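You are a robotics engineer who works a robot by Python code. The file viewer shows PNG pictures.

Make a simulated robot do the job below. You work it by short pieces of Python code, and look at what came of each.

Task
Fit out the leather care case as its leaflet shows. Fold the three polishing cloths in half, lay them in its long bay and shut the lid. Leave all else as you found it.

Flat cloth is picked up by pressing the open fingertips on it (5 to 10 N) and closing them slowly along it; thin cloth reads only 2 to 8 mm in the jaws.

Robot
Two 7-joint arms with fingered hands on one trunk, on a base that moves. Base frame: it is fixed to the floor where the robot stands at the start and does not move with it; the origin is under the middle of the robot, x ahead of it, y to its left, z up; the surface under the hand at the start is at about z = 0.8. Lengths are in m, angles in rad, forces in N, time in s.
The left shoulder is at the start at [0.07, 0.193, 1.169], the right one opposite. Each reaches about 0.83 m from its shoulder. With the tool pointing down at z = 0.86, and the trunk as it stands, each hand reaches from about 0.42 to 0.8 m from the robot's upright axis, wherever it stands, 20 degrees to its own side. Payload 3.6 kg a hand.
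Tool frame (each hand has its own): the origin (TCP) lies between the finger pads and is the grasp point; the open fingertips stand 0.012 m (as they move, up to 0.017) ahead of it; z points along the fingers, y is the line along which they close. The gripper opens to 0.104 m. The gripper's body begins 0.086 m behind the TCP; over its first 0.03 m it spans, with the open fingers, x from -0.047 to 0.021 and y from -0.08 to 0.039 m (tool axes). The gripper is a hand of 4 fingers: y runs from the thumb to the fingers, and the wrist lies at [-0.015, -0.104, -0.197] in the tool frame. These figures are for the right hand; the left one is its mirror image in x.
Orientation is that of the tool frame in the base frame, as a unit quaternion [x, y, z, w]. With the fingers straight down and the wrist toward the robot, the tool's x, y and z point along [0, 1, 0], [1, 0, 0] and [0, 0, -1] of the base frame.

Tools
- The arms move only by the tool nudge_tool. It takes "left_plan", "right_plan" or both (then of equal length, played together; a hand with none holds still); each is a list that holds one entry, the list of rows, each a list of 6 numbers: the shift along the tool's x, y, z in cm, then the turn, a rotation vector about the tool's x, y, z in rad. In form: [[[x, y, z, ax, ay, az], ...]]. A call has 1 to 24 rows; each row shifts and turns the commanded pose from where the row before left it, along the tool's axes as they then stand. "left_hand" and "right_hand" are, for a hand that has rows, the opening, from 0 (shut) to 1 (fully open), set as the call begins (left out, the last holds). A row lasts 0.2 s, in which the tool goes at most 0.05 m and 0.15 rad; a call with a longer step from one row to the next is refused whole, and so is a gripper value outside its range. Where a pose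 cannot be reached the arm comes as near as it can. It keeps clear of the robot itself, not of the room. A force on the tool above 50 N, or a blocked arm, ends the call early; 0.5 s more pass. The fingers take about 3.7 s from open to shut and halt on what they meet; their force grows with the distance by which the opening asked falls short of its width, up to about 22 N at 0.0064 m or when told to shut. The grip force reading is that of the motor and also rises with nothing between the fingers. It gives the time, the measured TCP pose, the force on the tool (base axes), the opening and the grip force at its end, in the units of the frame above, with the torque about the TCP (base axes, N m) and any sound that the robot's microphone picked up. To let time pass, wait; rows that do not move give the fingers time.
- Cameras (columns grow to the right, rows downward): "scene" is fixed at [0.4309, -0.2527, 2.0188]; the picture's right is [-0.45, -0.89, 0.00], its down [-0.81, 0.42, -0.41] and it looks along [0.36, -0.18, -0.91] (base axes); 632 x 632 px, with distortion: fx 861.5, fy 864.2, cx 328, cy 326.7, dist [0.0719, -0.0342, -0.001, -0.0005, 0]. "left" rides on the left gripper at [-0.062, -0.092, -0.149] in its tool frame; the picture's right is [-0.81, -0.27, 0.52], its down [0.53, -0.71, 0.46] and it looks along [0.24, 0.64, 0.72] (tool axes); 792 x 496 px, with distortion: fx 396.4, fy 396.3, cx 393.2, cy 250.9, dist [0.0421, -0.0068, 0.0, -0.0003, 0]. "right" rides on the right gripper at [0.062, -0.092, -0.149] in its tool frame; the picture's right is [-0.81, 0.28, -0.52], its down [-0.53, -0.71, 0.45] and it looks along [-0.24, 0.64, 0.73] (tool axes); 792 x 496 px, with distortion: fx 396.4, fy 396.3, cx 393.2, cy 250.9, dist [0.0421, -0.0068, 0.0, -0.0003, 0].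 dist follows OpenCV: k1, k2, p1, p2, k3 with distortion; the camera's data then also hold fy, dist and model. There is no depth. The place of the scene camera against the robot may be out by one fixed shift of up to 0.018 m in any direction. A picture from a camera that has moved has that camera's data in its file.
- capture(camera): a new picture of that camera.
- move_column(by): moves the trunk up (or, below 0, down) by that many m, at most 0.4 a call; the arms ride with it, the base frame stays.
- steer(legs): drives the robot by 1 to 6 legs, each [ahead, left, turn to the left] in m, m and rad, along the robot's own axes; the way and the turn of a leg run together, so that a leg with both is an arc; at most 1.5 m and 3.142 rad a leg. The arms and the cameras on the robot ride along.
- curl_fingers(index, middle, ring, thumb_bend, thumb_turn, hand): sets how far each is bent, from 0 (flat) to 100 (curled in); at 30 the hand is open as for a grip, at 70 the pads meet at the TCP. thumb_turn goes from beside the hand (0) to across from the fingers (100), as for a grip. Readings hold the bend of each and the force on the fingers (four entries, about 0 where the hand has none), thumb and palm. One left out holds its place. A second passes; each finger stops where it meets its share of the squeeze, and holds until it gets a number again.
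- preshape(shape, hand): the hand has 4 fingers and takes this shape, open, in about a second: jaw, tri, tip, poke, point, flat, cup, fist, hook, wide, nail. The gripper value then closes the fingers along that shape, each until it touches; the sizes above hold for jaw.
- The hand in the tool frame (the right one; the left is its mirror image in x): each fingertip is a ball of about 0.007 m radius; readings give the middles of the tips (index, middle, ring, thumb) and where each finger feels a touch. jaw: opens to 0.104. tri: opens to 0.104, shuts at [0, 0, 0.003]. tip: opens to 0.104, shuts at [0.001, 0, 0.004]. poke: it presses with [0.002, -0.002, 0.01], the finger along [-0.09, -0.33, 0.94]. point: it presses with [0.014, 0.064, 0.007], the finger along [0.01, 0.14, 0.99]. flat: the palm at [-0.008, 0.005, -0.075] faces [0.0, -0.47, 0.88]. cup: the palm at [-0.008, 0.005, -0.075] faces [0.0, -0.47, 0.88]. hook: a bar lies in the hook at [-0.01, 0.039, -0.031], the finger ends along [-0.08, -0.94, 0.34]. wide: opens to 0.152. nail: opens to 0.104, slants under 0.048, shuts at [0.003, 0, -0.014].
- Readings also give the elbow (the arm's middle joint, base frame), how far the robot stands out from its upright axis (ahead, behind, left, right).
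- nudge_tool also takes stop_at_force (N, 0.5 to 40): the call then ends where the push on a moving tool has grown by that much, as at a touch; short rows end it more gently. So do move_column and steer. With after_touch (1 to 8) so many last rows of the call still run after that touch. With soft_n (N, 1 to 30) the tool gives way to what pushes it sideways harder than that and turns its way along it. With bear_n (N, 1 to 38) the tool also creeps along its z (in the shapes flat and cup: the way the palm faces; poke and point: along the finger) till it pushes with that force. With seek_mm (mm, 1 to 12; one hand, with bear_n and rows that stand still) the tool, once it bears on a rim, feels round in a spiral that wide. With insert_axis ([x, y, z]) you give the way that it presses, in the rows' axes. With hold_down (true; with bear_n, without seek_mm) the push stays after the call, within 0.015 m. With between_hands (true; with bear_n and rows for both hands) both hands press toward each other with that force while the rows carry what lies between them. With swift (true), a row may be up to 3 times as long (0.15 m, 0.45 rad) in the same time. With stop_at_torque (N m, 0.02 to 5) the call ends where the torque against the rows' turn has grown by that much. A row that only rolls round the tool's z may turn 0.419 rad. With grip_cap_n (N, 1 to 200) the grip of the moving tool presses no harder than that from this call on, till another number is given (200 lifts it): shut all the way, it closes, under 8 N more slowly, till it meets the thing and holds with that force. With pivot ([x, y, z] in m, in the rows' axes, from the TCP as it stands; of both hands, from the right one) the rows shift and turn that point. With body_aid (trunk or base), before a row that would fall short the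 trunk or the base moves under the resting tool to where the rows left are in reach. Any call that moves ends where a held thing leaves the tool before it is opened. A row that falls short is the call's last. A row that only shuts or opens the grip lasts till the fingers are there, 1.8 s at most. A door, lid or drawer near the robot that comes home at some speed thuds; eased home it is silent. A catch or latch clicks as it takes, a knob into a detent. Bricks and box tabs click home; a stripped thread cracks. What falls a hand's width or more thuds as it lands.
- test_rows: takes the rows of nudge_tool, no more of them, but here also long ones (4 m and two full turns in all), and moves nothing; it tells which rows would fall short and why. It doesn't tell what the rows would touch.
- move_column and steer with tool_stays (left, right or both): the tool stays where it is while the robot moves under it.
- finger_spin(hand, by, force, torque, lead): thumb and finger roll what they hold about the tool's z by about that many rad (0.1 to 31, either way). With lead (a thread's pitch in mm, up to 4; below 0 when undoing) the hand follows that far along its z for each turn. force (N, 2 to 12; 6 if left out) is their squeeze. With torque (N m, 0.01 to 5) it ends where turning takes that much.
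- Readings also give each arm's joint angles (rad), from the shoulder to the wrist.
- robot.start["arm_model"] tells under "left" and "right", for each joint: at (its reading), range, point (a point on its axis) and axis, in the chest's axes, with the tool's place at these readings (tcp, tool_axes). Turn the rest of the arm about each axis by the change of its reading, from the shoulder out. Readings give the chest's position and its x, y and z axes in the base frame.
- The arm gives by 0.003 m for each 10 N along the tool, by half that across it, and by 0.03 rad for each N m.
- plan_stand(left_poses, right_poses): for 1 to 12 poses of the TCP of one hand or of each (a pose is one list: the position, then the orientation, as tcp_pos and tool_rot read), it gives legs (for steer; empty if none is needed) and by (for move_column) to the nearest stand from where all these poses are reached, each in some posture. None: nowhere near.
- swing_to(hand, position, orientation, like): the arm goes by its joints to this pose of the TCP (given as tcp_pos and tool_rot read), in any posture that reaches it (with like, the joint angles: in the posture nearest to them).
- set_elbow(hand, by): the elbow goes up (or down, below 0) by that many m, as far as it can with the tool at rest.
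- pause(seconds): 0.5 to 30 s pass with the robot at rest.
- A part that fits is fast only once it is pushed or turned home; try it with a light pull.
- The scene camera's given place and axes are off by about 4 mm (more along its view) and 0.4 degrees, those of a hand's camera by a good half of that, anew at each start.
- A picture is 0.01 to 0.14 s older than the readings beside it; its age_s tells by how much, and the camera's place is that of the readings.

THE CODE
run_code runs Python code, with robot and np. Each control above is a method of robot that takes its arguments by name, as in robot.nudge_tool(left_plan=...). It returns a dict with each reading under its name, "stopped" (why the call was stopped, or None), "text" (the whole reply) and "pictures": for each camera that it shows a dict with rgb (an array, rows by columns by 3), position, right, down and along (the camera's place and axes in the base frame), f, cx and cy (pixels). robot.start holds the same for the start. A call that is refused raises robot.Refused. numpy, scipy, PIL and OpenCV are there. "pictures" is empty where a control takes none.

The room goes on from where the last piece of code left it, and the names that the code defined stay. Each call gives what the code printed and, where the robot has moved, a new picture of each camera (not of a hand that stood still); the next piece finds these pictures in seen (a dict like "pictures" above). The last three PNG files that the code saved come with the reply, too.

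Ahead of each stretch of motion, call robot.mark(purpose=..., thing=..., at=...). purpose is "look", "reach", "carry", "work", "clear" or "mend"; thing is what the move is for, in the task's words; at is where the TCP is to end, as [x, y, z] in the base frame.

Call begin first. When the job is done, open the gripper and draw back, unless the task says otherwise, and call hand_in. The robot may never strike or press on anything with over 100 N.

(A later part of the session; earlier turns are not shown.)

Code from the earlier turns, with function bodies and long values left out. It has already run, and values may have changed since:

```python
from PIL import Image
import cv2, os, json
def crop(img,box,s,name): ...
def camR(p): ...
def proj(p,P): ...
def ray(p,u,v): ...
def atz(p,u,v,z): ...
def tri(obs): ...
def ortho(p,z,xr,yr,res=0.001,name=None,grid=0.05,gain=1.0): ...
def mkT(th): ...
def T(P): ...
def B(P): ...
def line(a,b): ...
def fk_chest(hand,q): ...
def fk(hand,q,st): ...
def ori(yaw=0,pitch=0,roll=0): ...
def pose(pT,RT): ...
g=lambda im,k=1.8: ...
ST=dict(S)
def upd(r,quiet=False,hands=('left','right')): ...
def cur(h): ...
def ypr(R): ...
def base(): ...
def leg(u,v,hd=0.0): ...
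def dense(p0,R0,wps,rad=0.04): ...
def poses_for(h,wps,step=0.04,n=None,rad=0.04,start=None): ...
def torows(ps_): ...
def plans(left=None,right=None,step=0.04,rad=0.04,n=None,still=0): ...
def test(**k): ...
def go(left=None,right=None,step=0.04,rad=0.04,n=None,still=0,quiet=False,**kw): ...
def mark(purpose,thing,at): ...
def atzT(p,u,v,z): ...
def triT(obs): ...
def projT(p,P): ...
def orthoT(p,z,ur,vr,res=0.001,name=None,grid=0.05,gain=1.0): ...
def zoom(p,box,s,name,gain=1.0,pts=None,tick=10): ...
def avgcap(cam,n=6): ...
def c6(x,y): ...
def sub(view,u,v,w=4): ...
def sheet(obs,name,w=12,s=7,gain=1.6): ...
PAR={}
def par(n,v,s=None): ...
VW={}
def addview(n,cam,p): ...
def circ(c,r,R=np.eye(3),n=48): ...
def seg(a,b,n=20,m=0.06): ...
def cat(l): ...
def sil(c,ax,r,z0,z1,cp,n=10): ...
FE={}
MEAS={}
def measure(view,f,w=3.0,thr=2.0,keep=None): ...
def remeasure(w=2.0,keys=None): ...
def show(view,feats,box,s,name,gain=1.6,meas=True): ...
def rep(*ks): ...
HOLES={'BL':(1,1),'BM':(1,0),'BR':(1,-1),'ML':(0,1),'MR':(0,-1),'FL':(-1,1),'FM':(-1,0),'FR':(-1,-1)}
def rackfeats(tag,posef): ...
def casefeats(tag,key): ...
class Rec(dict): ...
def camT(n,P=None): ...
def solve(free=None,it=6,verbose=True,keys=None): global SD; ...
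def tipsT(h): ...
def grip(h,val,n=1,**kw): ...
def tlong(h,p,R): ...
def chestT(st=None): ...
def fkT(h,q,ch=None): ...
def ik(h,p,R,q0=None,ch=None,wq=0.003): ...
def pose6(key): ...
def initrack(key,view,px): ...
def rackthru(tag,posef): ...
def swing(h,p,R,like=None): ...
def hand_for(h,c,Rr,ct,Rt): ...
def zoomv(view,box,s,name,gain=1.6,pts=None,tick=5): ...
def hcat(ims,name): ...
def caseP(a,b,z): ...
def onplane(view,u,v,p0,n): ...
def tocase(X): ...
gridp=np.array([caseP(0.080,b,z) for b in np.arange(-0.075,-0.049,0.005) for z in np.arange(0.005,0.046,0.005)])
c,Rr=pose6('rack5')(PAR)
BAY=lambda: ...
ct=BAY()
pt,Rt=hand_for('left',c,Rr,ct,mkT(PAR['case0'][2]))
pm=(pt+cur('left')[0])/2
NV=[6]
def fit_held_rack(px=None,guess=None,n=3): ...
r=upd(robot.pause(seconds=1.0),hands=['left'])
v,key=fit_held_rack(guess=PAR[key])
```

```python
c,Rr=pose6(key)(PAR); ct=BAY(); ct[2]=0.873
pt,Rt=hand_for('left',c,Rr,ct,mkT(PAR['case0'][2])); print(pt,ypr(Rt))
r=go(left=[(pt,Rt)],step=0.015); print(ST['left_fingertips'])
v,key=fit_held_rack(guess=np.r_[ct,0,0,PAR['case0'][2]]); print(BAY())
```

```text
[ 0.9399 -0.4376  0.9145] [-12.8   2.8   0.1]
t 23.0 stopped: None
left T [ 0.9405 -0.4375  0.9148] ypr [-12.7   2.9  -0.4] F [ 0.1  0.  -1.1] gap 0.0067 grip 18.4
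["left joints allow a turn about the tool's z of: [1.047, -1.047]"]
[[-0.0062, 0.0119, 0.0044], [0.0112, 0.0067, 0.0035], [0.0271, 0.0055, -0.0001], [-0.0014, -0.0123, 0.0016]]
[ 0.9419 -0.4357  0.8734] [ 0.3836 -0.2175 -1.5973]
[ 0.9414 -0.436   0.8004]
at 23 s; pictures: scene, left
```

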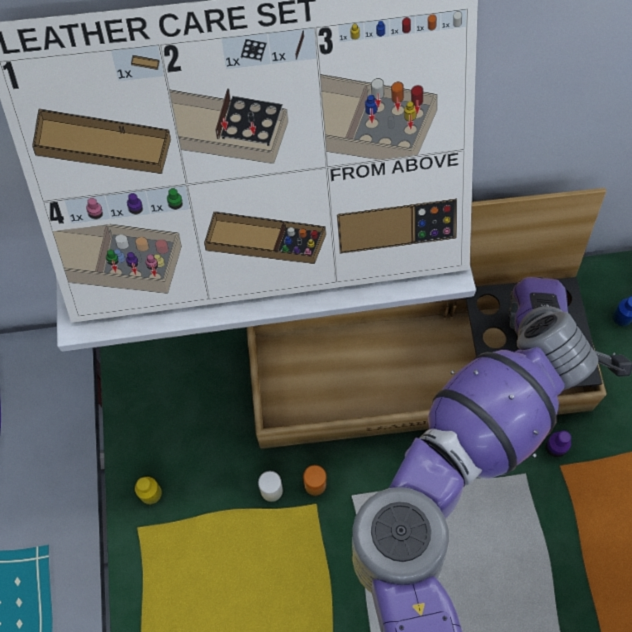

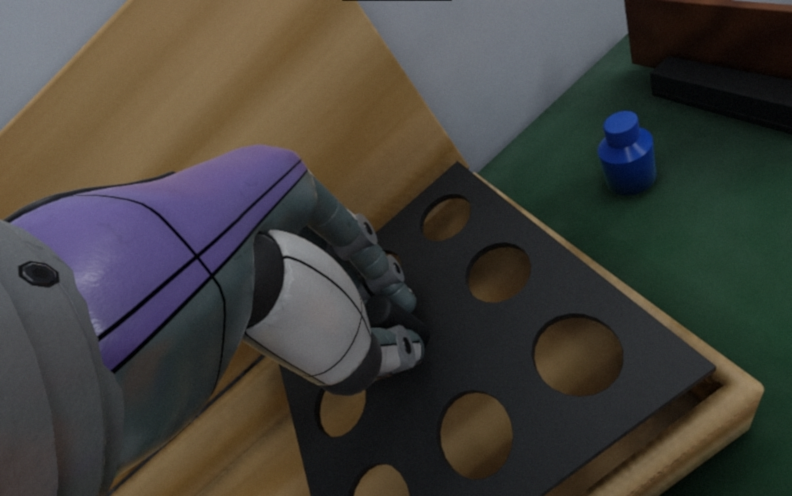

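```python
c,Rr=pose6(key)(PAR); ct=BAY(); ct[2]=0.866
pt,Rt=hand_for('left',c,Rr,ct,mkT(PAR['case0'][2]))
pe=pt-[0,0,0.866-0.8035]
r=go(left=[(pt,Rt,0.002),(pe,Rt)],step=0.008,stop_at_force=4); print(pe,ST['left_fingertips'])
```

```text
t 24.1 stopped: stopped in row 3 (left hand): the force on the tool changed by as much as was asked; the commanded pose now lies on the row's line, as far along as the tool got
left T [ 0.9402 -0.4377  0.912 ] ypr [-11.7   2.9  -0.4] F [-0.3  0.3  0.8] gap 0.0062 grip 18.2
["left joints allow a turn about the tool's z of: [1.047, -1.047]", "stopped in row 3 (left hand): the force on the tool changed by as much as was asked; the commanded pose now lies on the row's line, as far along as the tool got"]
[ 0.9401 -0.4376  0.8449] [[-0.0058, 0.0118, 0.0037], [0.0106, 0.0084, 0.0028], [0.0271, 0.0055, -0.0001], [0.0009, -0.012, 0.0029]]
at 24 s; pictures: scene
```

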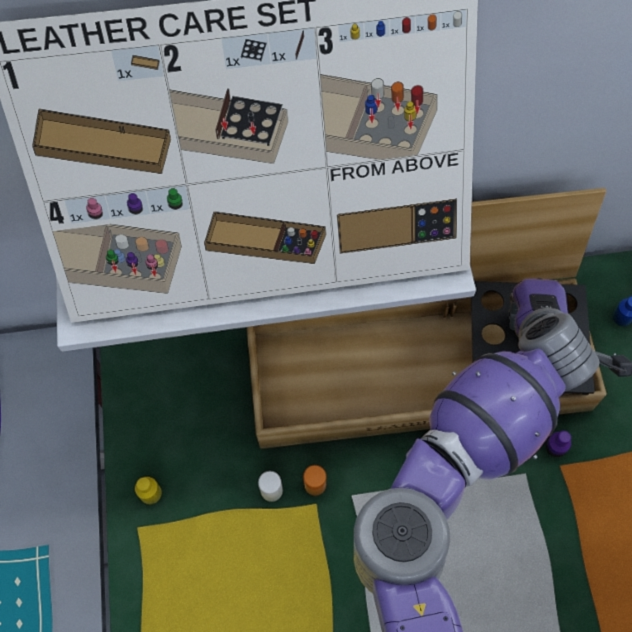

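```python
gs=PAR[key].copy(); gs[5]=-0.15
v,key=fit_held_rack(guess=gs); k=key[4:]
addview('Rt','right',avgcap('right',3))
show(v,['r'+k+x for x in list(HOLES)+['eR','eF','eB']],(280,100,792,496),2.3,'a.png',2); show('Rt',['r'+k+x for x in list(HOLES)+['eR','eF','eB']],(0,0,300,250),4,'b.png',2)
print(ST['left_bend'],ST['left_finger forces'],T(ST['left_ft_torque']))
```

```text
[ 0.9417 -0.4358  0.8707] [-0.5066 -0.3943 -9.7629]
[67.0, 70.0, 71.0, 67.0, 100.0] [13.6, 8.3, 0.1, 0.0, 15.1, 0.1] [-0.0265  0.0436  0.    ]
at 24 s; pictures: a.png, b.png
```

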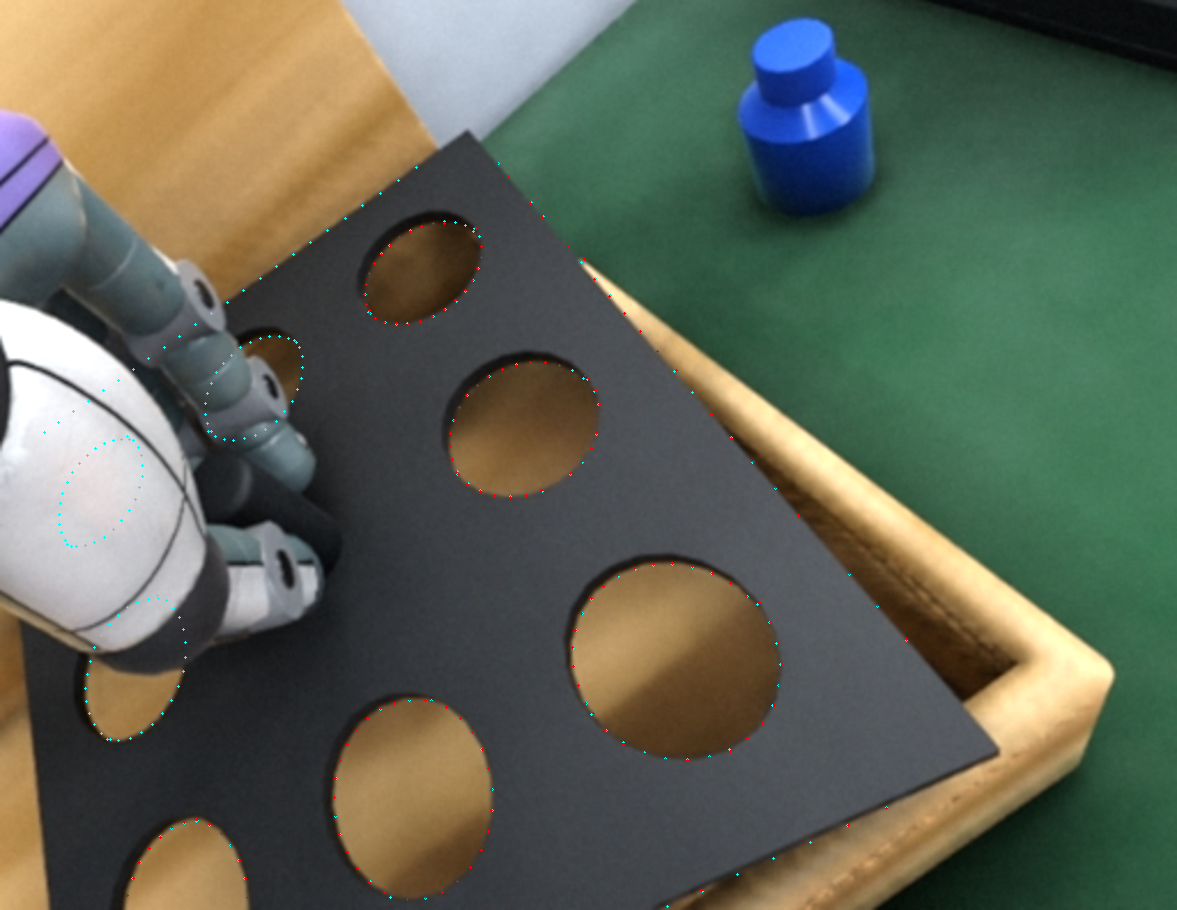

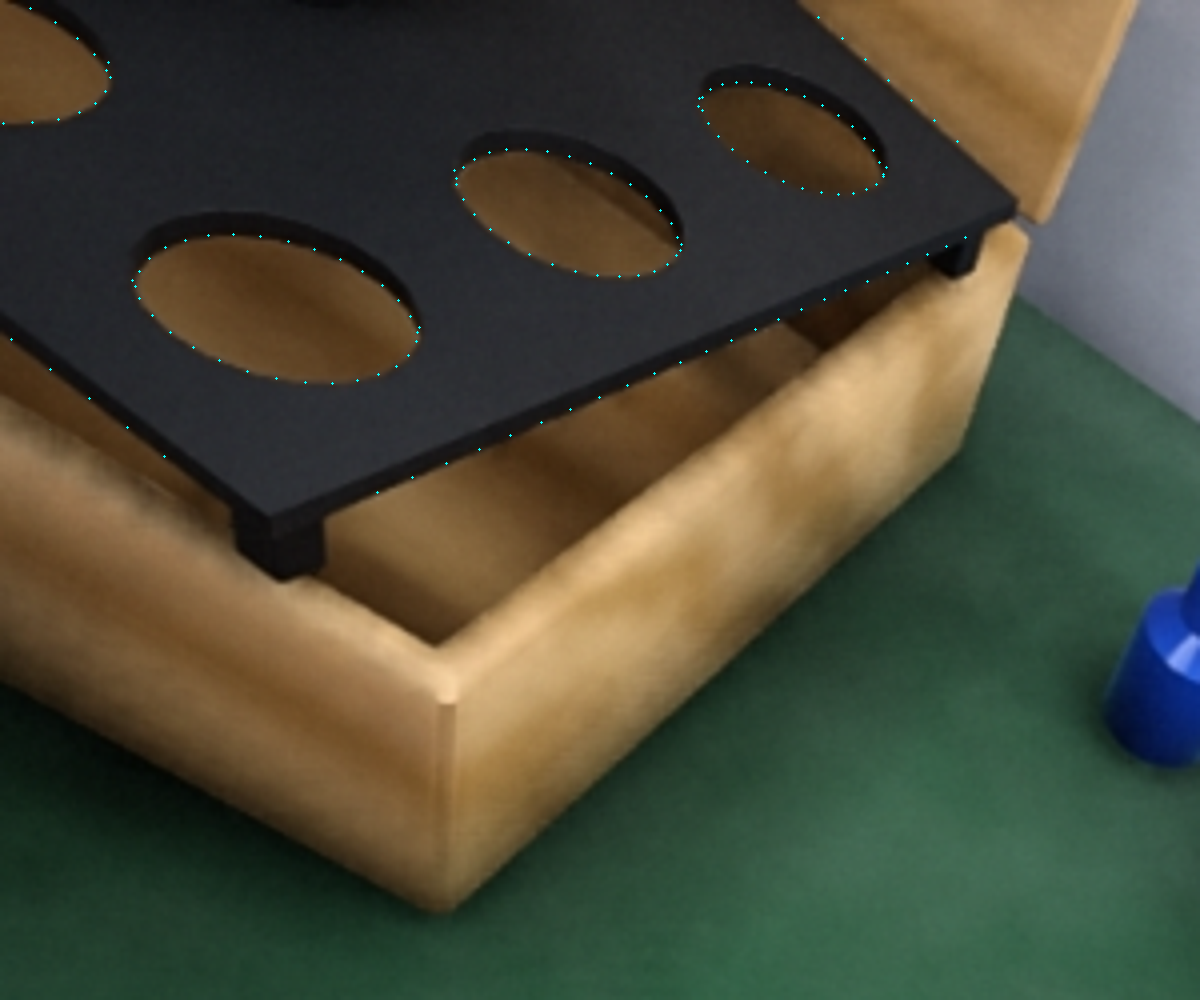

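```python
mark('mend','rack',[0.94,-0.438,0.85])
c,Rr=pose6(key)(PAR); ct=BAY(); ct[2]=c[2]
pt,Rt=hand_for('left',c,Rr,ct,mkT(PAR['case0'][2])); print(pt,ypr(Rt))
r=go(left=[(pt,Rt)],n=9); print(ST['left_fingertips'])
v,key=fit_held_rack(guess=np.r_[ct,0,0,PAR['case0'][2]]); print(BAY())
```

```text
[ 0.9405 -0.4385  0.912 ] [-2.3  2.5  0. ]
t 26.1 stopped: None
left T [ 0.9407 -0.438   0.9111] ypr [-2.5  2.2 -0.2] F [ 0.  0. -1.] gap 0.0065 grip 18.0
["left joints allow a turn about the tool's z of: [1.222, -0.873]"]
[[-0.0058, 0.0118, 0.0037], [0.0106, 0.0084, 0.0028], [0.0271, 0.0055, -0.0001], [0.0009, -0.012, 0.0029]]
[ 0.9425 -0.4356  0.8695] [-0.0403 -1.2804 -2.174 ]
[ 0.9414 -0.436   0.8004]
at 26 s; pictures: scene, left
```

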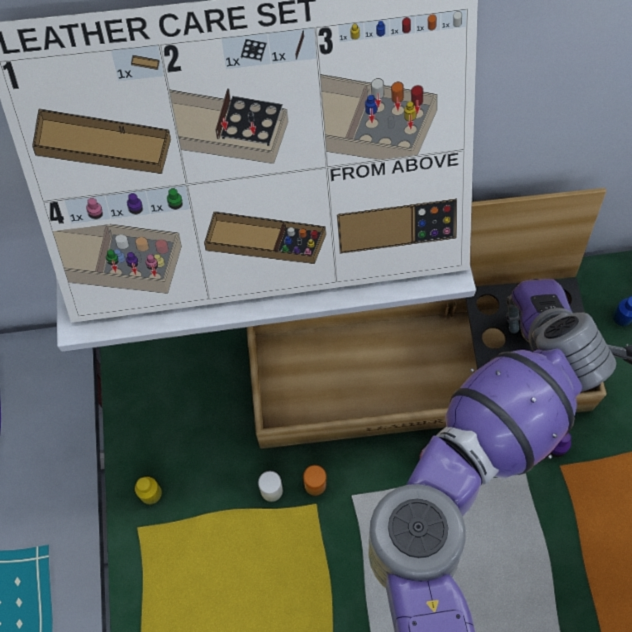

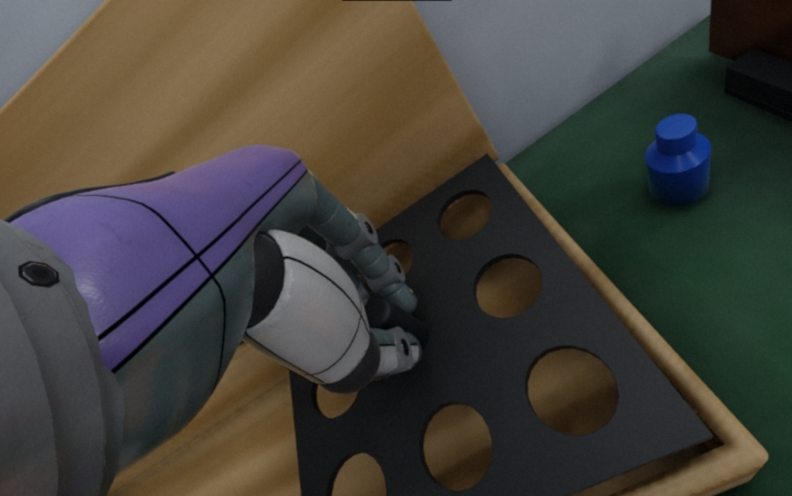

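```python
mark('carry','rack',[0.94,-0.438,0.85])
c,Rr=pose6(key)(PAR); ct=BAY(); ct[2]=0.860
pt,Rt=hand_for('left',c,Rr,ct,mkT(PAR['case0'][2]-0.003))
pe=pt-[0,0,0.860-0.8045]
r=go(left=[(pt,Rt,0.002),(pe,Rt)],step=0.007,stop_at_force=5); print(pe,ST['left_fingertips'])
```

```text
t 27.9 stopped: stopped in row 5 (left hand): the force on the tool changed by as much as was asked; the commanded pose now lies on the row's line, as far along as the tool got
left T [ 0.9403 -0.4386  0.896 ] ypr [-1.   1.3 -0.1] F [ 0.  -0.1  0.7] gap 0.0065 grip 18.1
["left joints allow a turn about the tool's z of: [1.047, -0.698]", "stopped in row 5 (left hand): the force on the tool changed by as much as was asked; the commanded pose now lies on the row's line, as far along as the tool got"]
[ 0.9406 -0.4384  0.8461] [[-0.0033, 0.0119, 0.0036], [0.0121, 0.0082, 0.0045], [0.0271, 0.0055, -0.0001], [0.0007, -0.0125, 0.0033]]
at 28 s; pictures: scene, left
```

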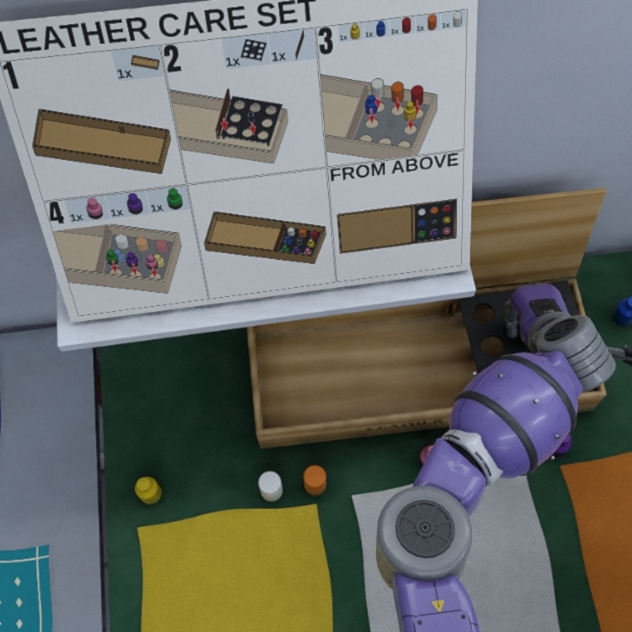

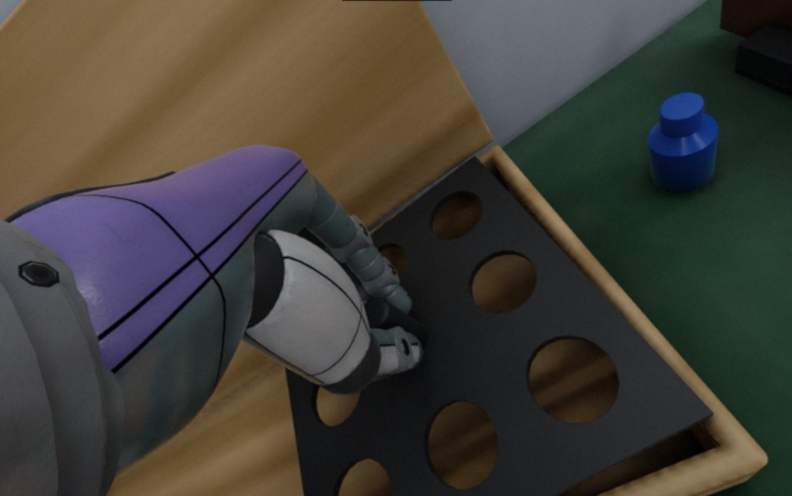

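```python
gs=PAR[key].copy(); gs[2]=0.855; gs[3:]=[0,0,0.03]
v,key=fit_held_rack(dict(BR=(457,214),MR=(504,282),FR=(574,379),FM=(462,445))); k=key[4:]
addview('Rt','right',avgcap('right',3))
show(v,['r'+k+x for x in list(HOLES)+['eR','eF','eB']]+['citR','citF','citB'],(280,100,792,496),2.3,'a.png',2); show('Rt',['r'+k+x for x in list(HOLES)+['eR','eF','eB']],(0,0,300,250),4,'b.png',2)
c,Rr=pose6(key)(PAR)
print([tocase(c+Rr@np.array([a*.082,b*.082,0.0153])).round(4) for a in(1,-1) for b in(1,-1)],T(ST['left_ft_torque']))
```

```text
[-0.1584  0.4567  0.0482 -0.7645  0.0088  0.4981  0.0612 -0.2057]
[ 0.9409 -0.4356  0.8546] [0.0491 0.1289 3.1501]
[array([ 0.0763, -0.0664,  0.0694]), array([ 0.0865, -0.2301,  0.0692]), array([-0.0874, -0.0766,  0.0697]), array([-0.0772, -0.2402,  0.0696])] [-0.0034  0.0094 -0.09  ]
at 28 s; pictures: a.png, b.png
```

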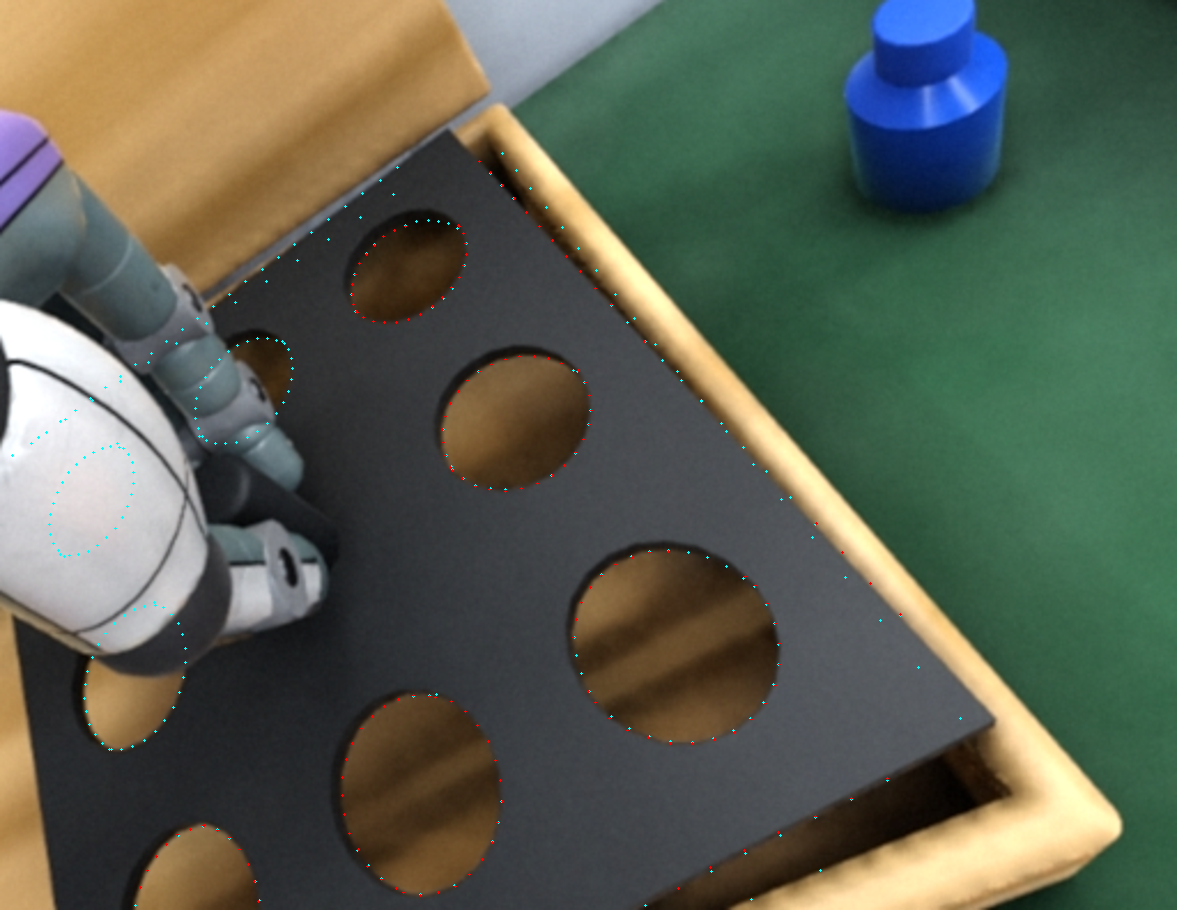

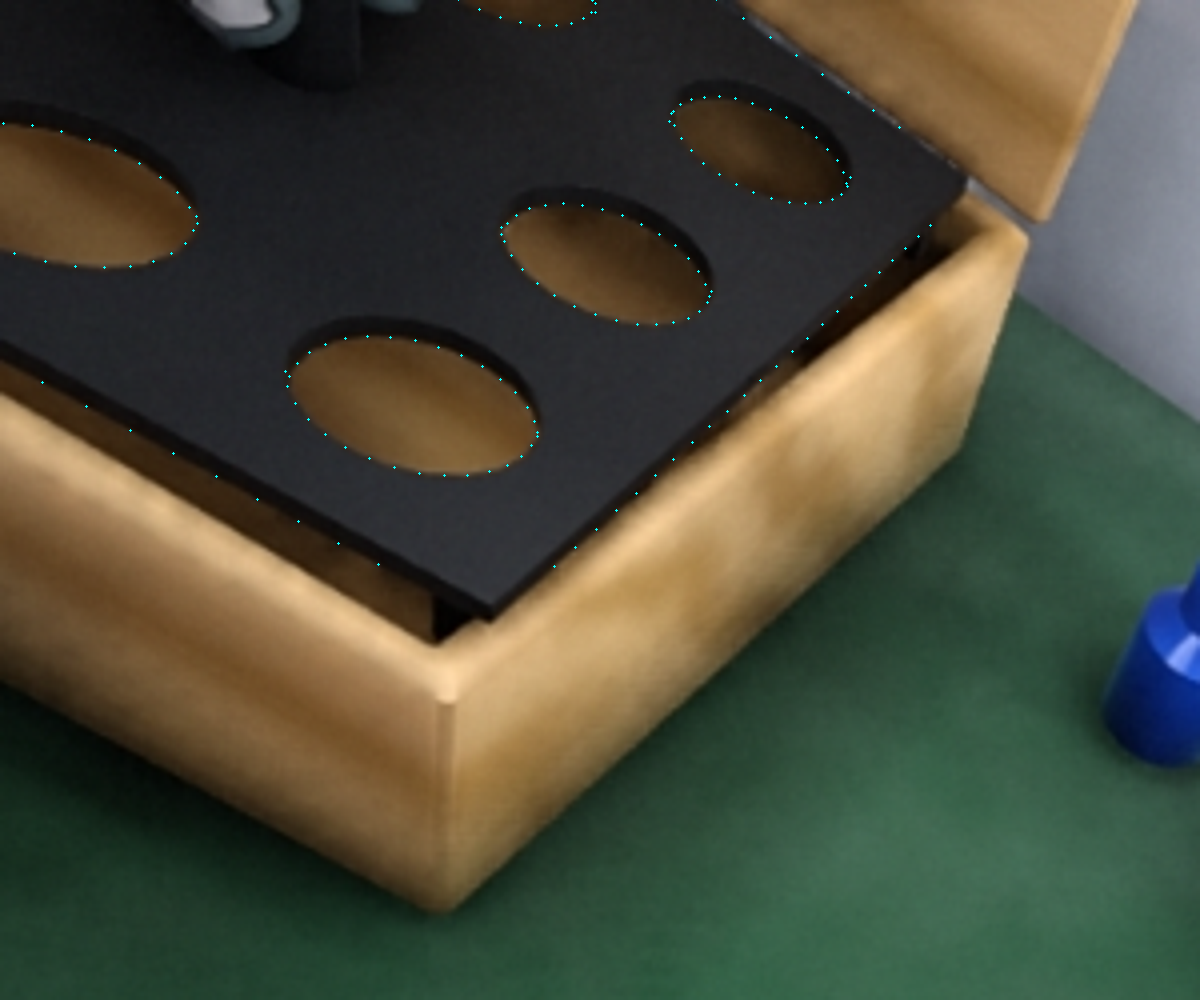

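```python
mark('mend','rack',[0.94,-0.438,0.85])
c,Rr=pose6(key)(PAR); ct=BAY(); ct[2]=c[2]
pt,Rt=hand_for('left',c,Rr,ct,mkT(PAR['rack'+k][5]-np.radians(6.0))); print(pt,ypr(Rt))
r=go(left=[(pt,Rt)],n=9,bear_n=3); print(ST['left_fingertips'],T(ST['left_ft_torque']))
```

```text
[ 0.9404 -0.4389  0.896 ] [-7.   1.5 -0.1]
t 29.9 stopped: None
left T [ 0.9402 -0.4383  0.8959] ypr [-6.7  1.1  0. ] F [0.3 0.7 1.9] gap 0.0062 grip 17.7
["left joints allow a turn about the tool's z of: [1.047, -0.873]"]
[[-0.0072, 0.0109, 0.004], [0.0114, 0.0066, 0.0025], [0.0271, 0.0055, -0.0001], [-0.0009, -0.0125, 0.0027]] [ 0.0068 -0.0188  0.02  ]
at 30 s; pictures: scene, left
```

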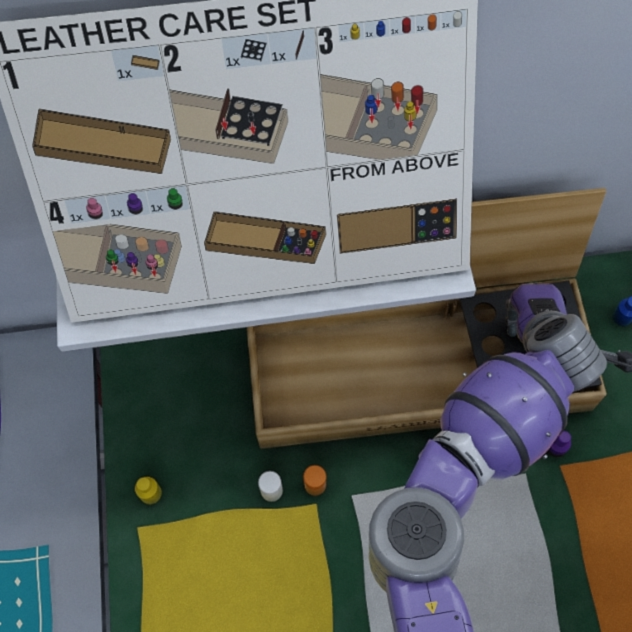

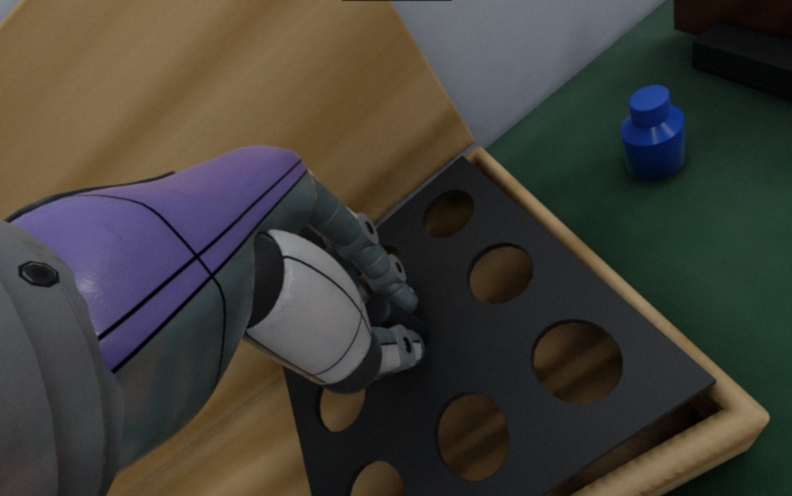

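```python
v,key=fit_held_rack(dict(BR=(449,213),MR=(501,273),FR=(578,361),FM=(473,436)))
c,Rr=pose6(key)(PAR); ct=BAY(); ct[2]=c[2]
pt,Rt=hand_for('left',c,Rr,ct,mkT(PAR['case0'][2]-np.radians(0.8))); print(pt,ypr(Rt))
r=go(left=[(pt,Rt)],n=8,still=3,bear_n=3); print(ST['left_fingertips'],T(ST['left_ft_torque']))
```

```text
[-0.0281  0.0142  0.0526 -0.0239 -0.0217  0.0049 -0.0017  0.005 ]
[ 0.9414 -0.4365  0.8546] [-0.0182  0.0706  2.1321]
[ 0.9401 -0.4377  0.8959] [-10.    1.1   0. ]
t 32.2 stopped: None
left T [ 0.9398 -0.4378  0.896 ] ypr [-9.8  1.3 -0.1] F [ 0.2 -0.9  2.3] gap 0.0059 grip 18.3
["left joints allow a turn about the tool's z of: [1.047, -0.873]"]
[[-0.0072, 0.0109, 0.004], [0.0116, 0.0073, 0.0039], [0.0271, 0.0055, -0.0001], [-0.0009, -0.0125, 0.0027]] [-0.0026 -0.0222  0.04  ]
at 32 s; pictures: scene, left
```

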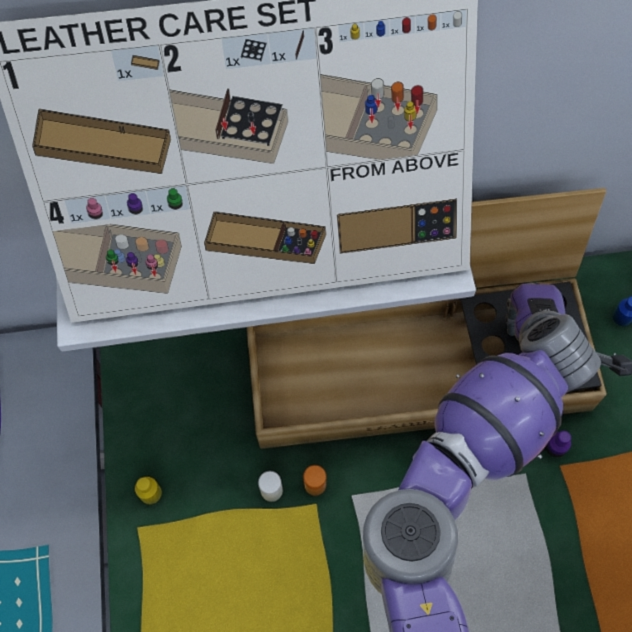

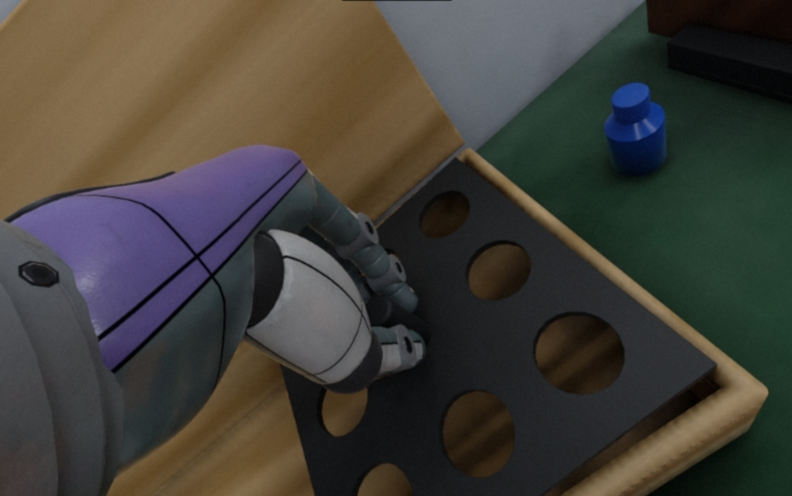

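```python
v,key=fit_held_rack(dict(BR=(445,213),MR=(499,270),FR=(580,353),FM=(478,433))); k=key[4:]
addview('Rt','right',avgcap('right',4))
c,Rr=pose6(key)(PAR)
print([tocase(c+Rr@np.array([a*.082,b*.082,0.0153])).round(4) for a in(1,-1) for b in(1,-1)])
show(v,['citR','citF','citB','cotR'],(400,100,792,496),3,'a.png',2.2); show('Rt',['citR','citF','citB','cobF'],(0,0,300,250),4,'b.png',2.2)
```

```text
[-0.1758  0.1283  0.3146 -0.2156 -0.1278  0.0697 -0.0067  0.018 ]
[ 0.9407 -0.4367  0.8547] [-0.2922  0.1368  1.4346]
[array([ 0.0787, -0.0698,  0.0689]), array([ 0.084 , -0.2337,  0.0698]), array([-0.0852, -0.0751,  0.0693]), array([-0.0799, -0.239 ,  0.0702])]
at 32 s; pictures: a.png, b.png
```

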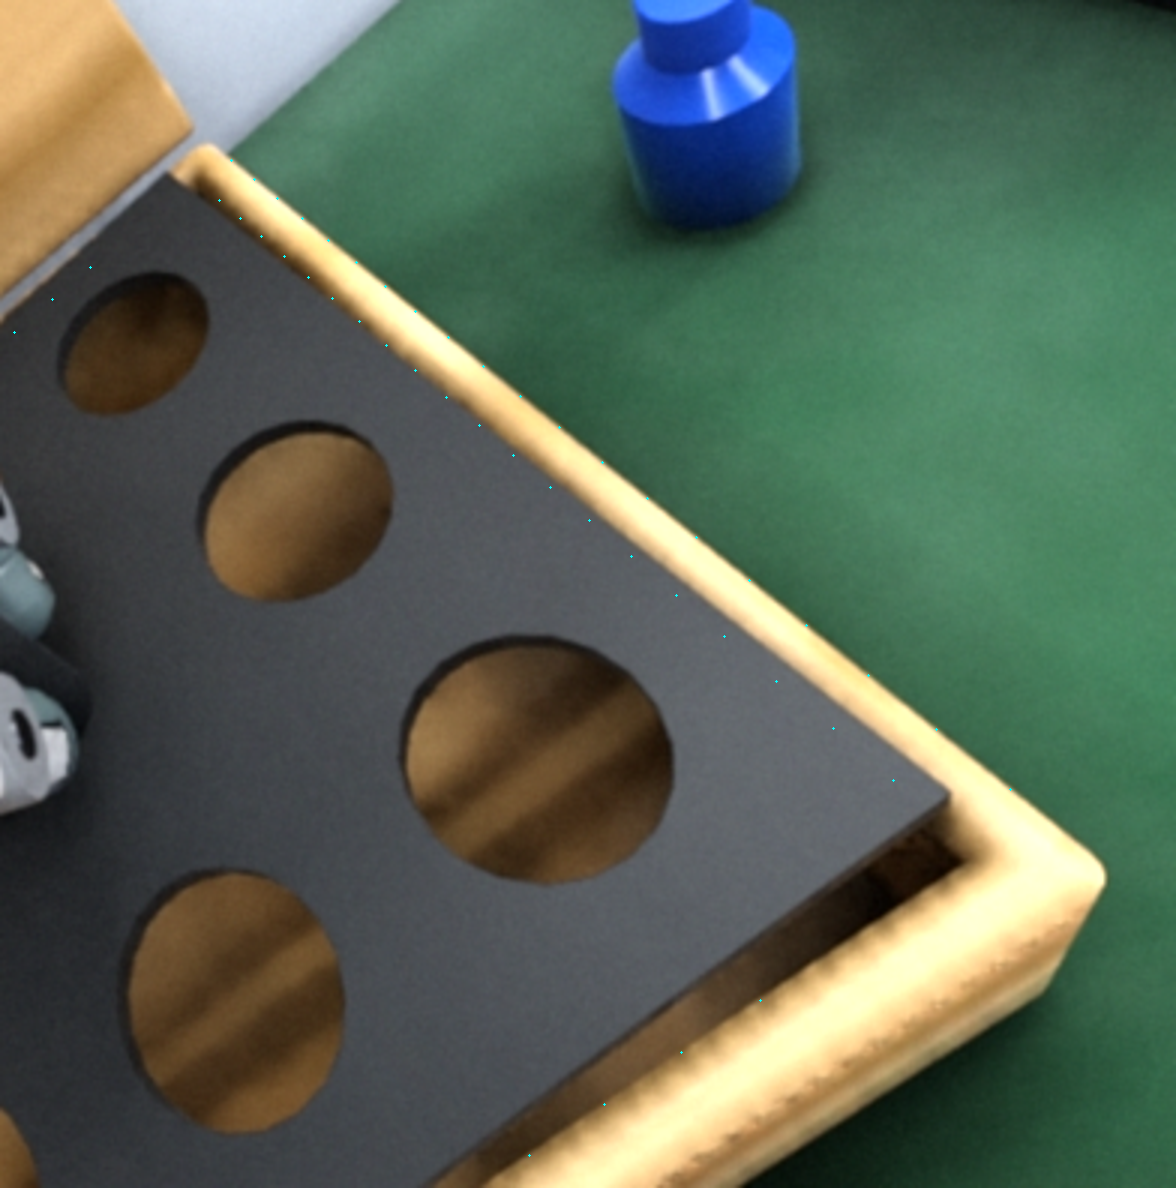

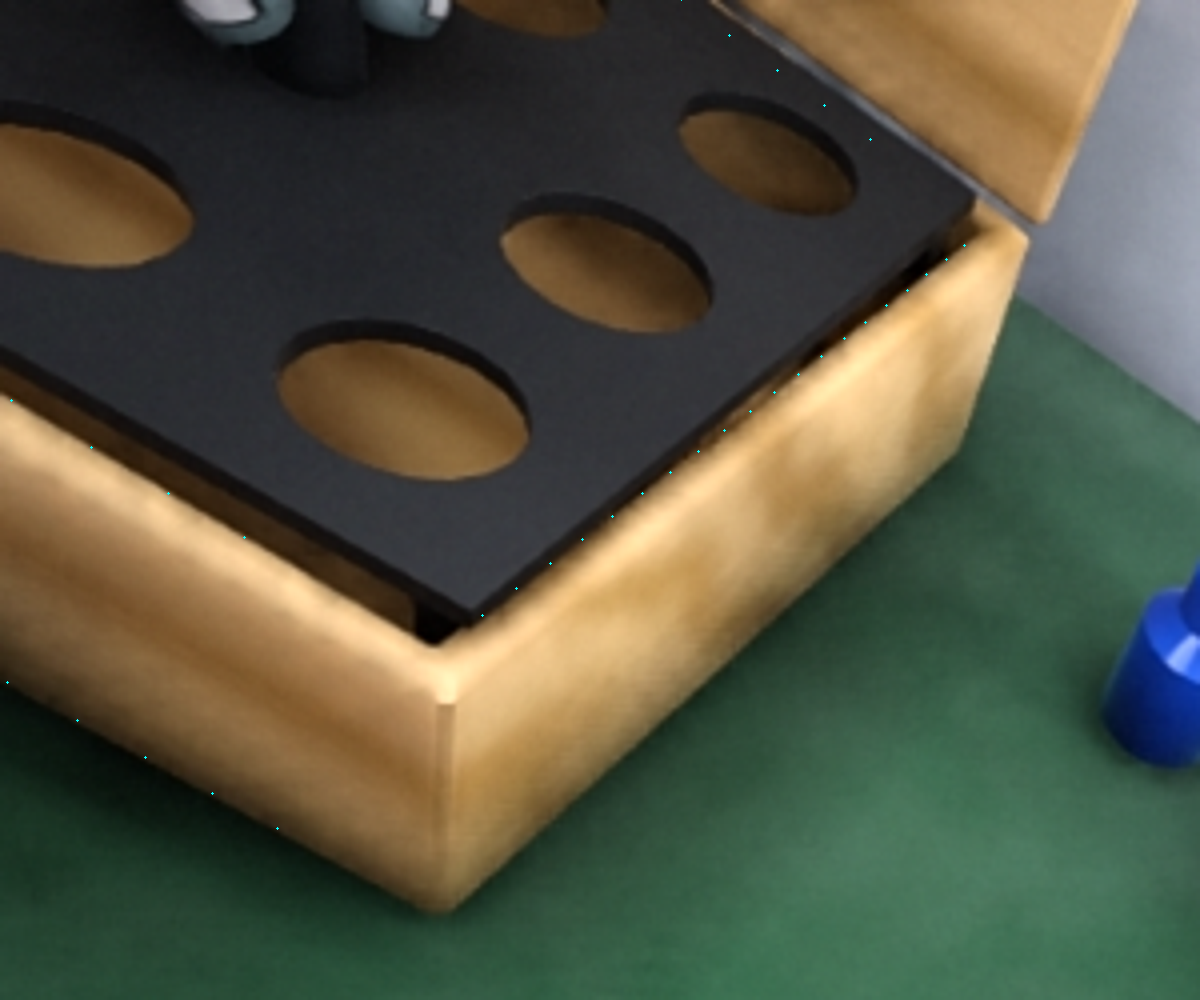

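```python
ct=caseP(0.0,-0.1533,0); ct[2]=c[2]
pt,Rt=hand_for('left',c,Rr,ct,mkT(PAR['case0'][2]-np.radians(1.5))); print(pt,ypr(Rt))
r=go(left=[(pt,Rt)],n=8,still=3,bear_n=2); print(ST['left_fingertips'],T(ST['left_ft_torque']))
```

```text
[ 0.9403 -0.4368  0.896 ] [-13.2   1.4   0.2]
t 34.9 stopped: None
left T [ 0.9405 -0.4367  0.8894] ypr [-13.1   1.2   0.1] F [-0.3  0.5 -0.8] gap 0.0065 grip 17.8
["left joints allow a turn about the tool's z of: [0.873, -1.047]"]
[[-0.0072, 0.0109, 0.004], [0.0116, 0.0073, 0.0039], [0.0271, 0.0055, -0.0001], [-0.0013, -0.0125, 0.0024]] [ 0.0034 -0.0094  0.05  ]
at 35 s; pictures: scene, left
```

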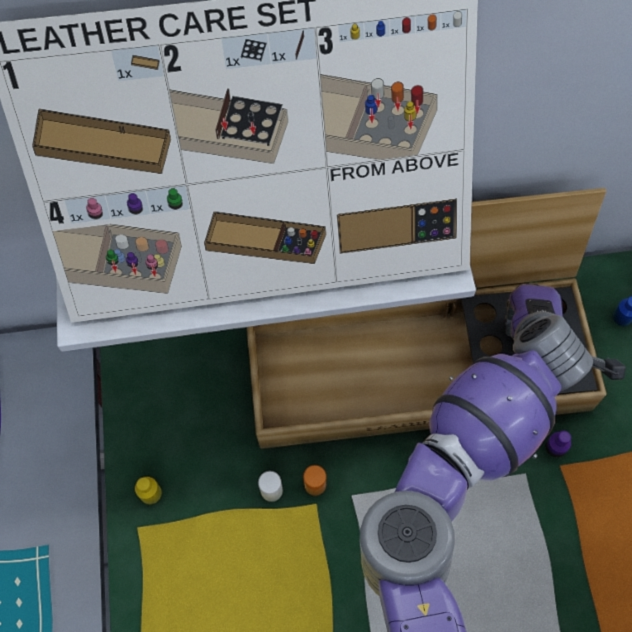

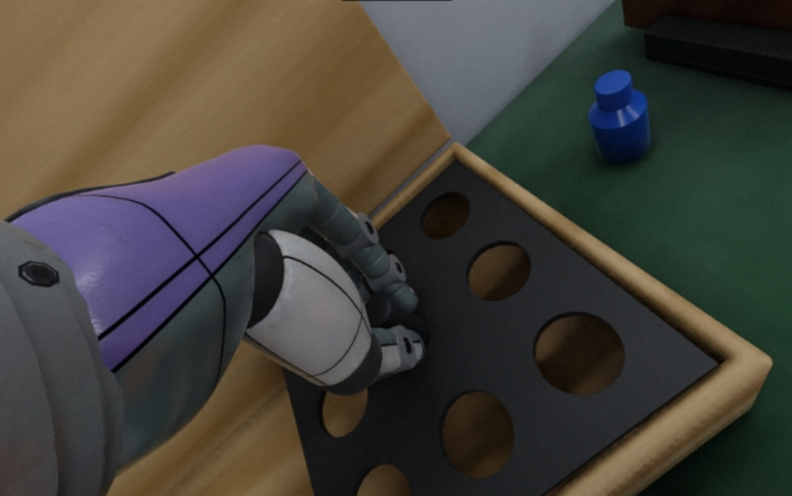

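```python
mark('carry','rack',[0.94,-0.438,0.848])
p,R=cur('left'); Rt=mkT(np.radians(2.0))@R
r=go(left=[(p+[0,-0.0012,-0.01],Rt,0.002),(p+[0,-0.0012,-0.045],Rt)],step=0.007,stop_at_force=6); print(ST['left_fingertips'],T(ST['left_ft_torque']))
```

```text
t 37.7 stopped: stopped in row 9 (left hand): the force on the tool changed by as much as was asked; the commanded pose now lies on the row's line, as far along as the tool got
left T [ 0.9409 -0.4377  0.8499] ypr [-11.4   1.2   0.1] F [-0.6  0.7  1. ] gap 0.0065 grip 17.9
["left joints allow a turn about the tool's z of: [0.873, -0.873]", "stopped in row 9 (left hand): the force on the tool changed by as much as was asked; the commanded pose now lies on the row's line, as far along as the tool got"]
[[-0.0072, 0.0109, 0.004], [0.0116, 0.0073, 0.0039], [0.0271, 0.0055, -0.0001], [-0.0013, -0.0125, 0.0024]] [-0.0273 -0.0419  0.03  ]
at 38 s; pictures: scene, left
```

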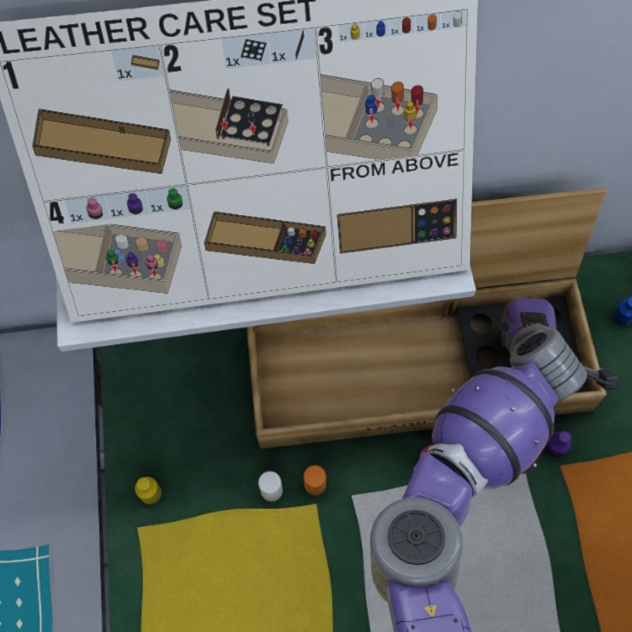

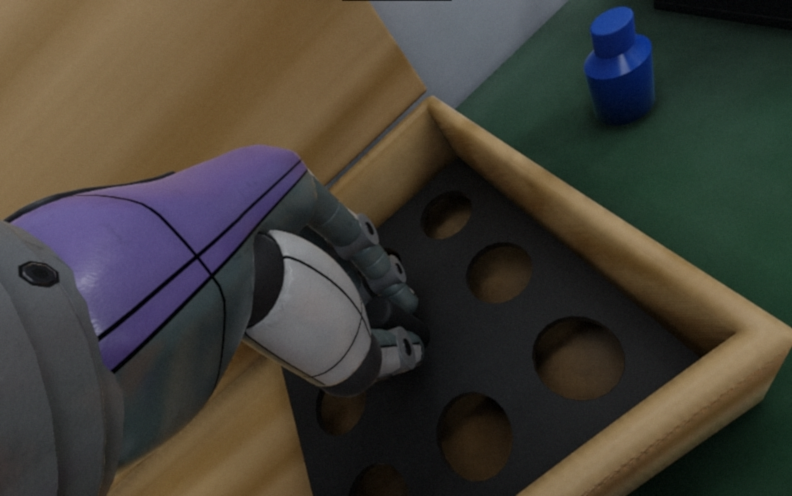

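```python
Lpic_rack=avgcap('left',3)
p,R=cur('left')
w=[(p+[0,0,0.045],R,0.02),([0.86,-0.38,0.935],ori(-5),0.05),([0.775,-0.075,0.925],ori(0))]
if test(left=w):
    mark('clear','rack',w[-1][0]); r=grip('left',0.25); r=go(left=w,left_hand=0.5); print(ST['left_joint angles'],T(ST['left_elbow']))
```

```text
14 rows: every row is in reach
t 39.1 stopped: None
left T [ 0.9408 -0.4379  0.8489] ypr [-11.6   1.2   0.1] F [0.1 0.  0.1] gap 0.027 grip 0.1
["left joints allow a turn about the tool's z of: [0.873, -0.873]"]
[[-0.0054, 0.02, 0.0039], [0.0111, 0.0197, 0.0036], [0.0266, 0.0197, -0.0006], [0.0001, -0.0208, 0.0025]] [0.0, 0.1, 0.1, 0.0, 0.0, 0.0]
t 42.3 stopped: None
left T [ 0.7728 -0.0755  0.9258] ypr [-0.1  0.2 -0.1] F [0.2 0.1 0. ] gap 0.0513 grip 0.0
["left joints allow a turn about the tool's z of: [3.316, -2.443]"]
[1.852, 1.377, -1.491, 1.99, 1.049, -0.963, 0.771] [0.4172 0.0816 1.153 ]
at 42 s; pictures: scene, left
```

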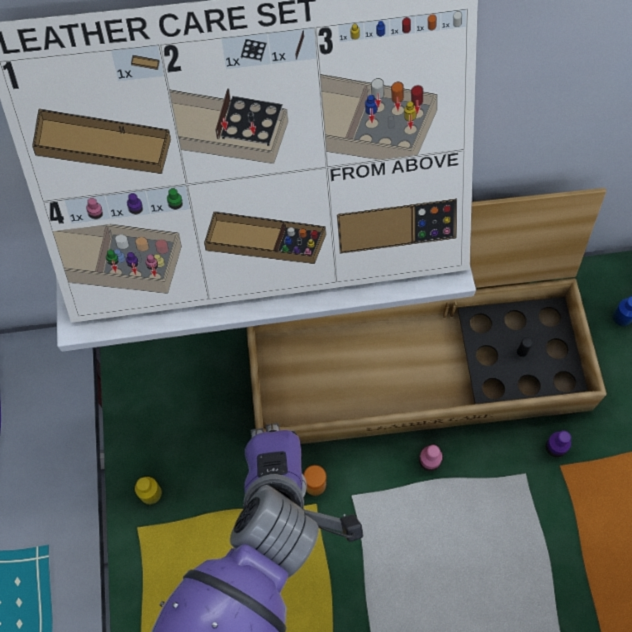

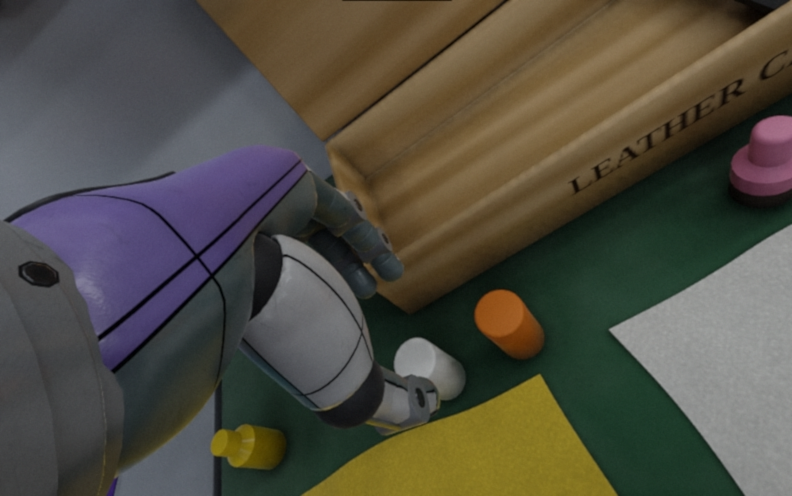

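```python
# drop the in-hand rack fits from the global fit
for k_ in [k_ for k_ in MEAS if k_[1][0]=='r' and k_[1][1].isdigit() and k_[1][:2] not in('r0','r4','r5')]: del MEAS[k_]
for k_ in list(PAR):
    if (k_.startswith('rack') and k_[4:].isdigit() and int(k_[4:])>5) or (k_.startswith('v_L') and int(k_[3:])>5) or k_=='v_Rt': del PAR[k_]
addview('La','left',avgcap('left',5)); addview('Sa','scene',avgcap('scene',8)); addview('Ra','right',avgcap('right',5))
hcat([zoomv('R3',(270,130,420,360),5,None,2.4,tick=10)],'a.png')
hcat([zoomv('L5',(570,0,792,200),5,None,2.4,tick=10)],'b.png')
hcat([zoomv('La',(200,410,300,480),5,None,2,tick=10),zoomv('R2',(95,175,165,260),6,None,2,tick=10)],'c.png')
```

```text
at 42 s; pictures: a.png, b.png, c.png
```

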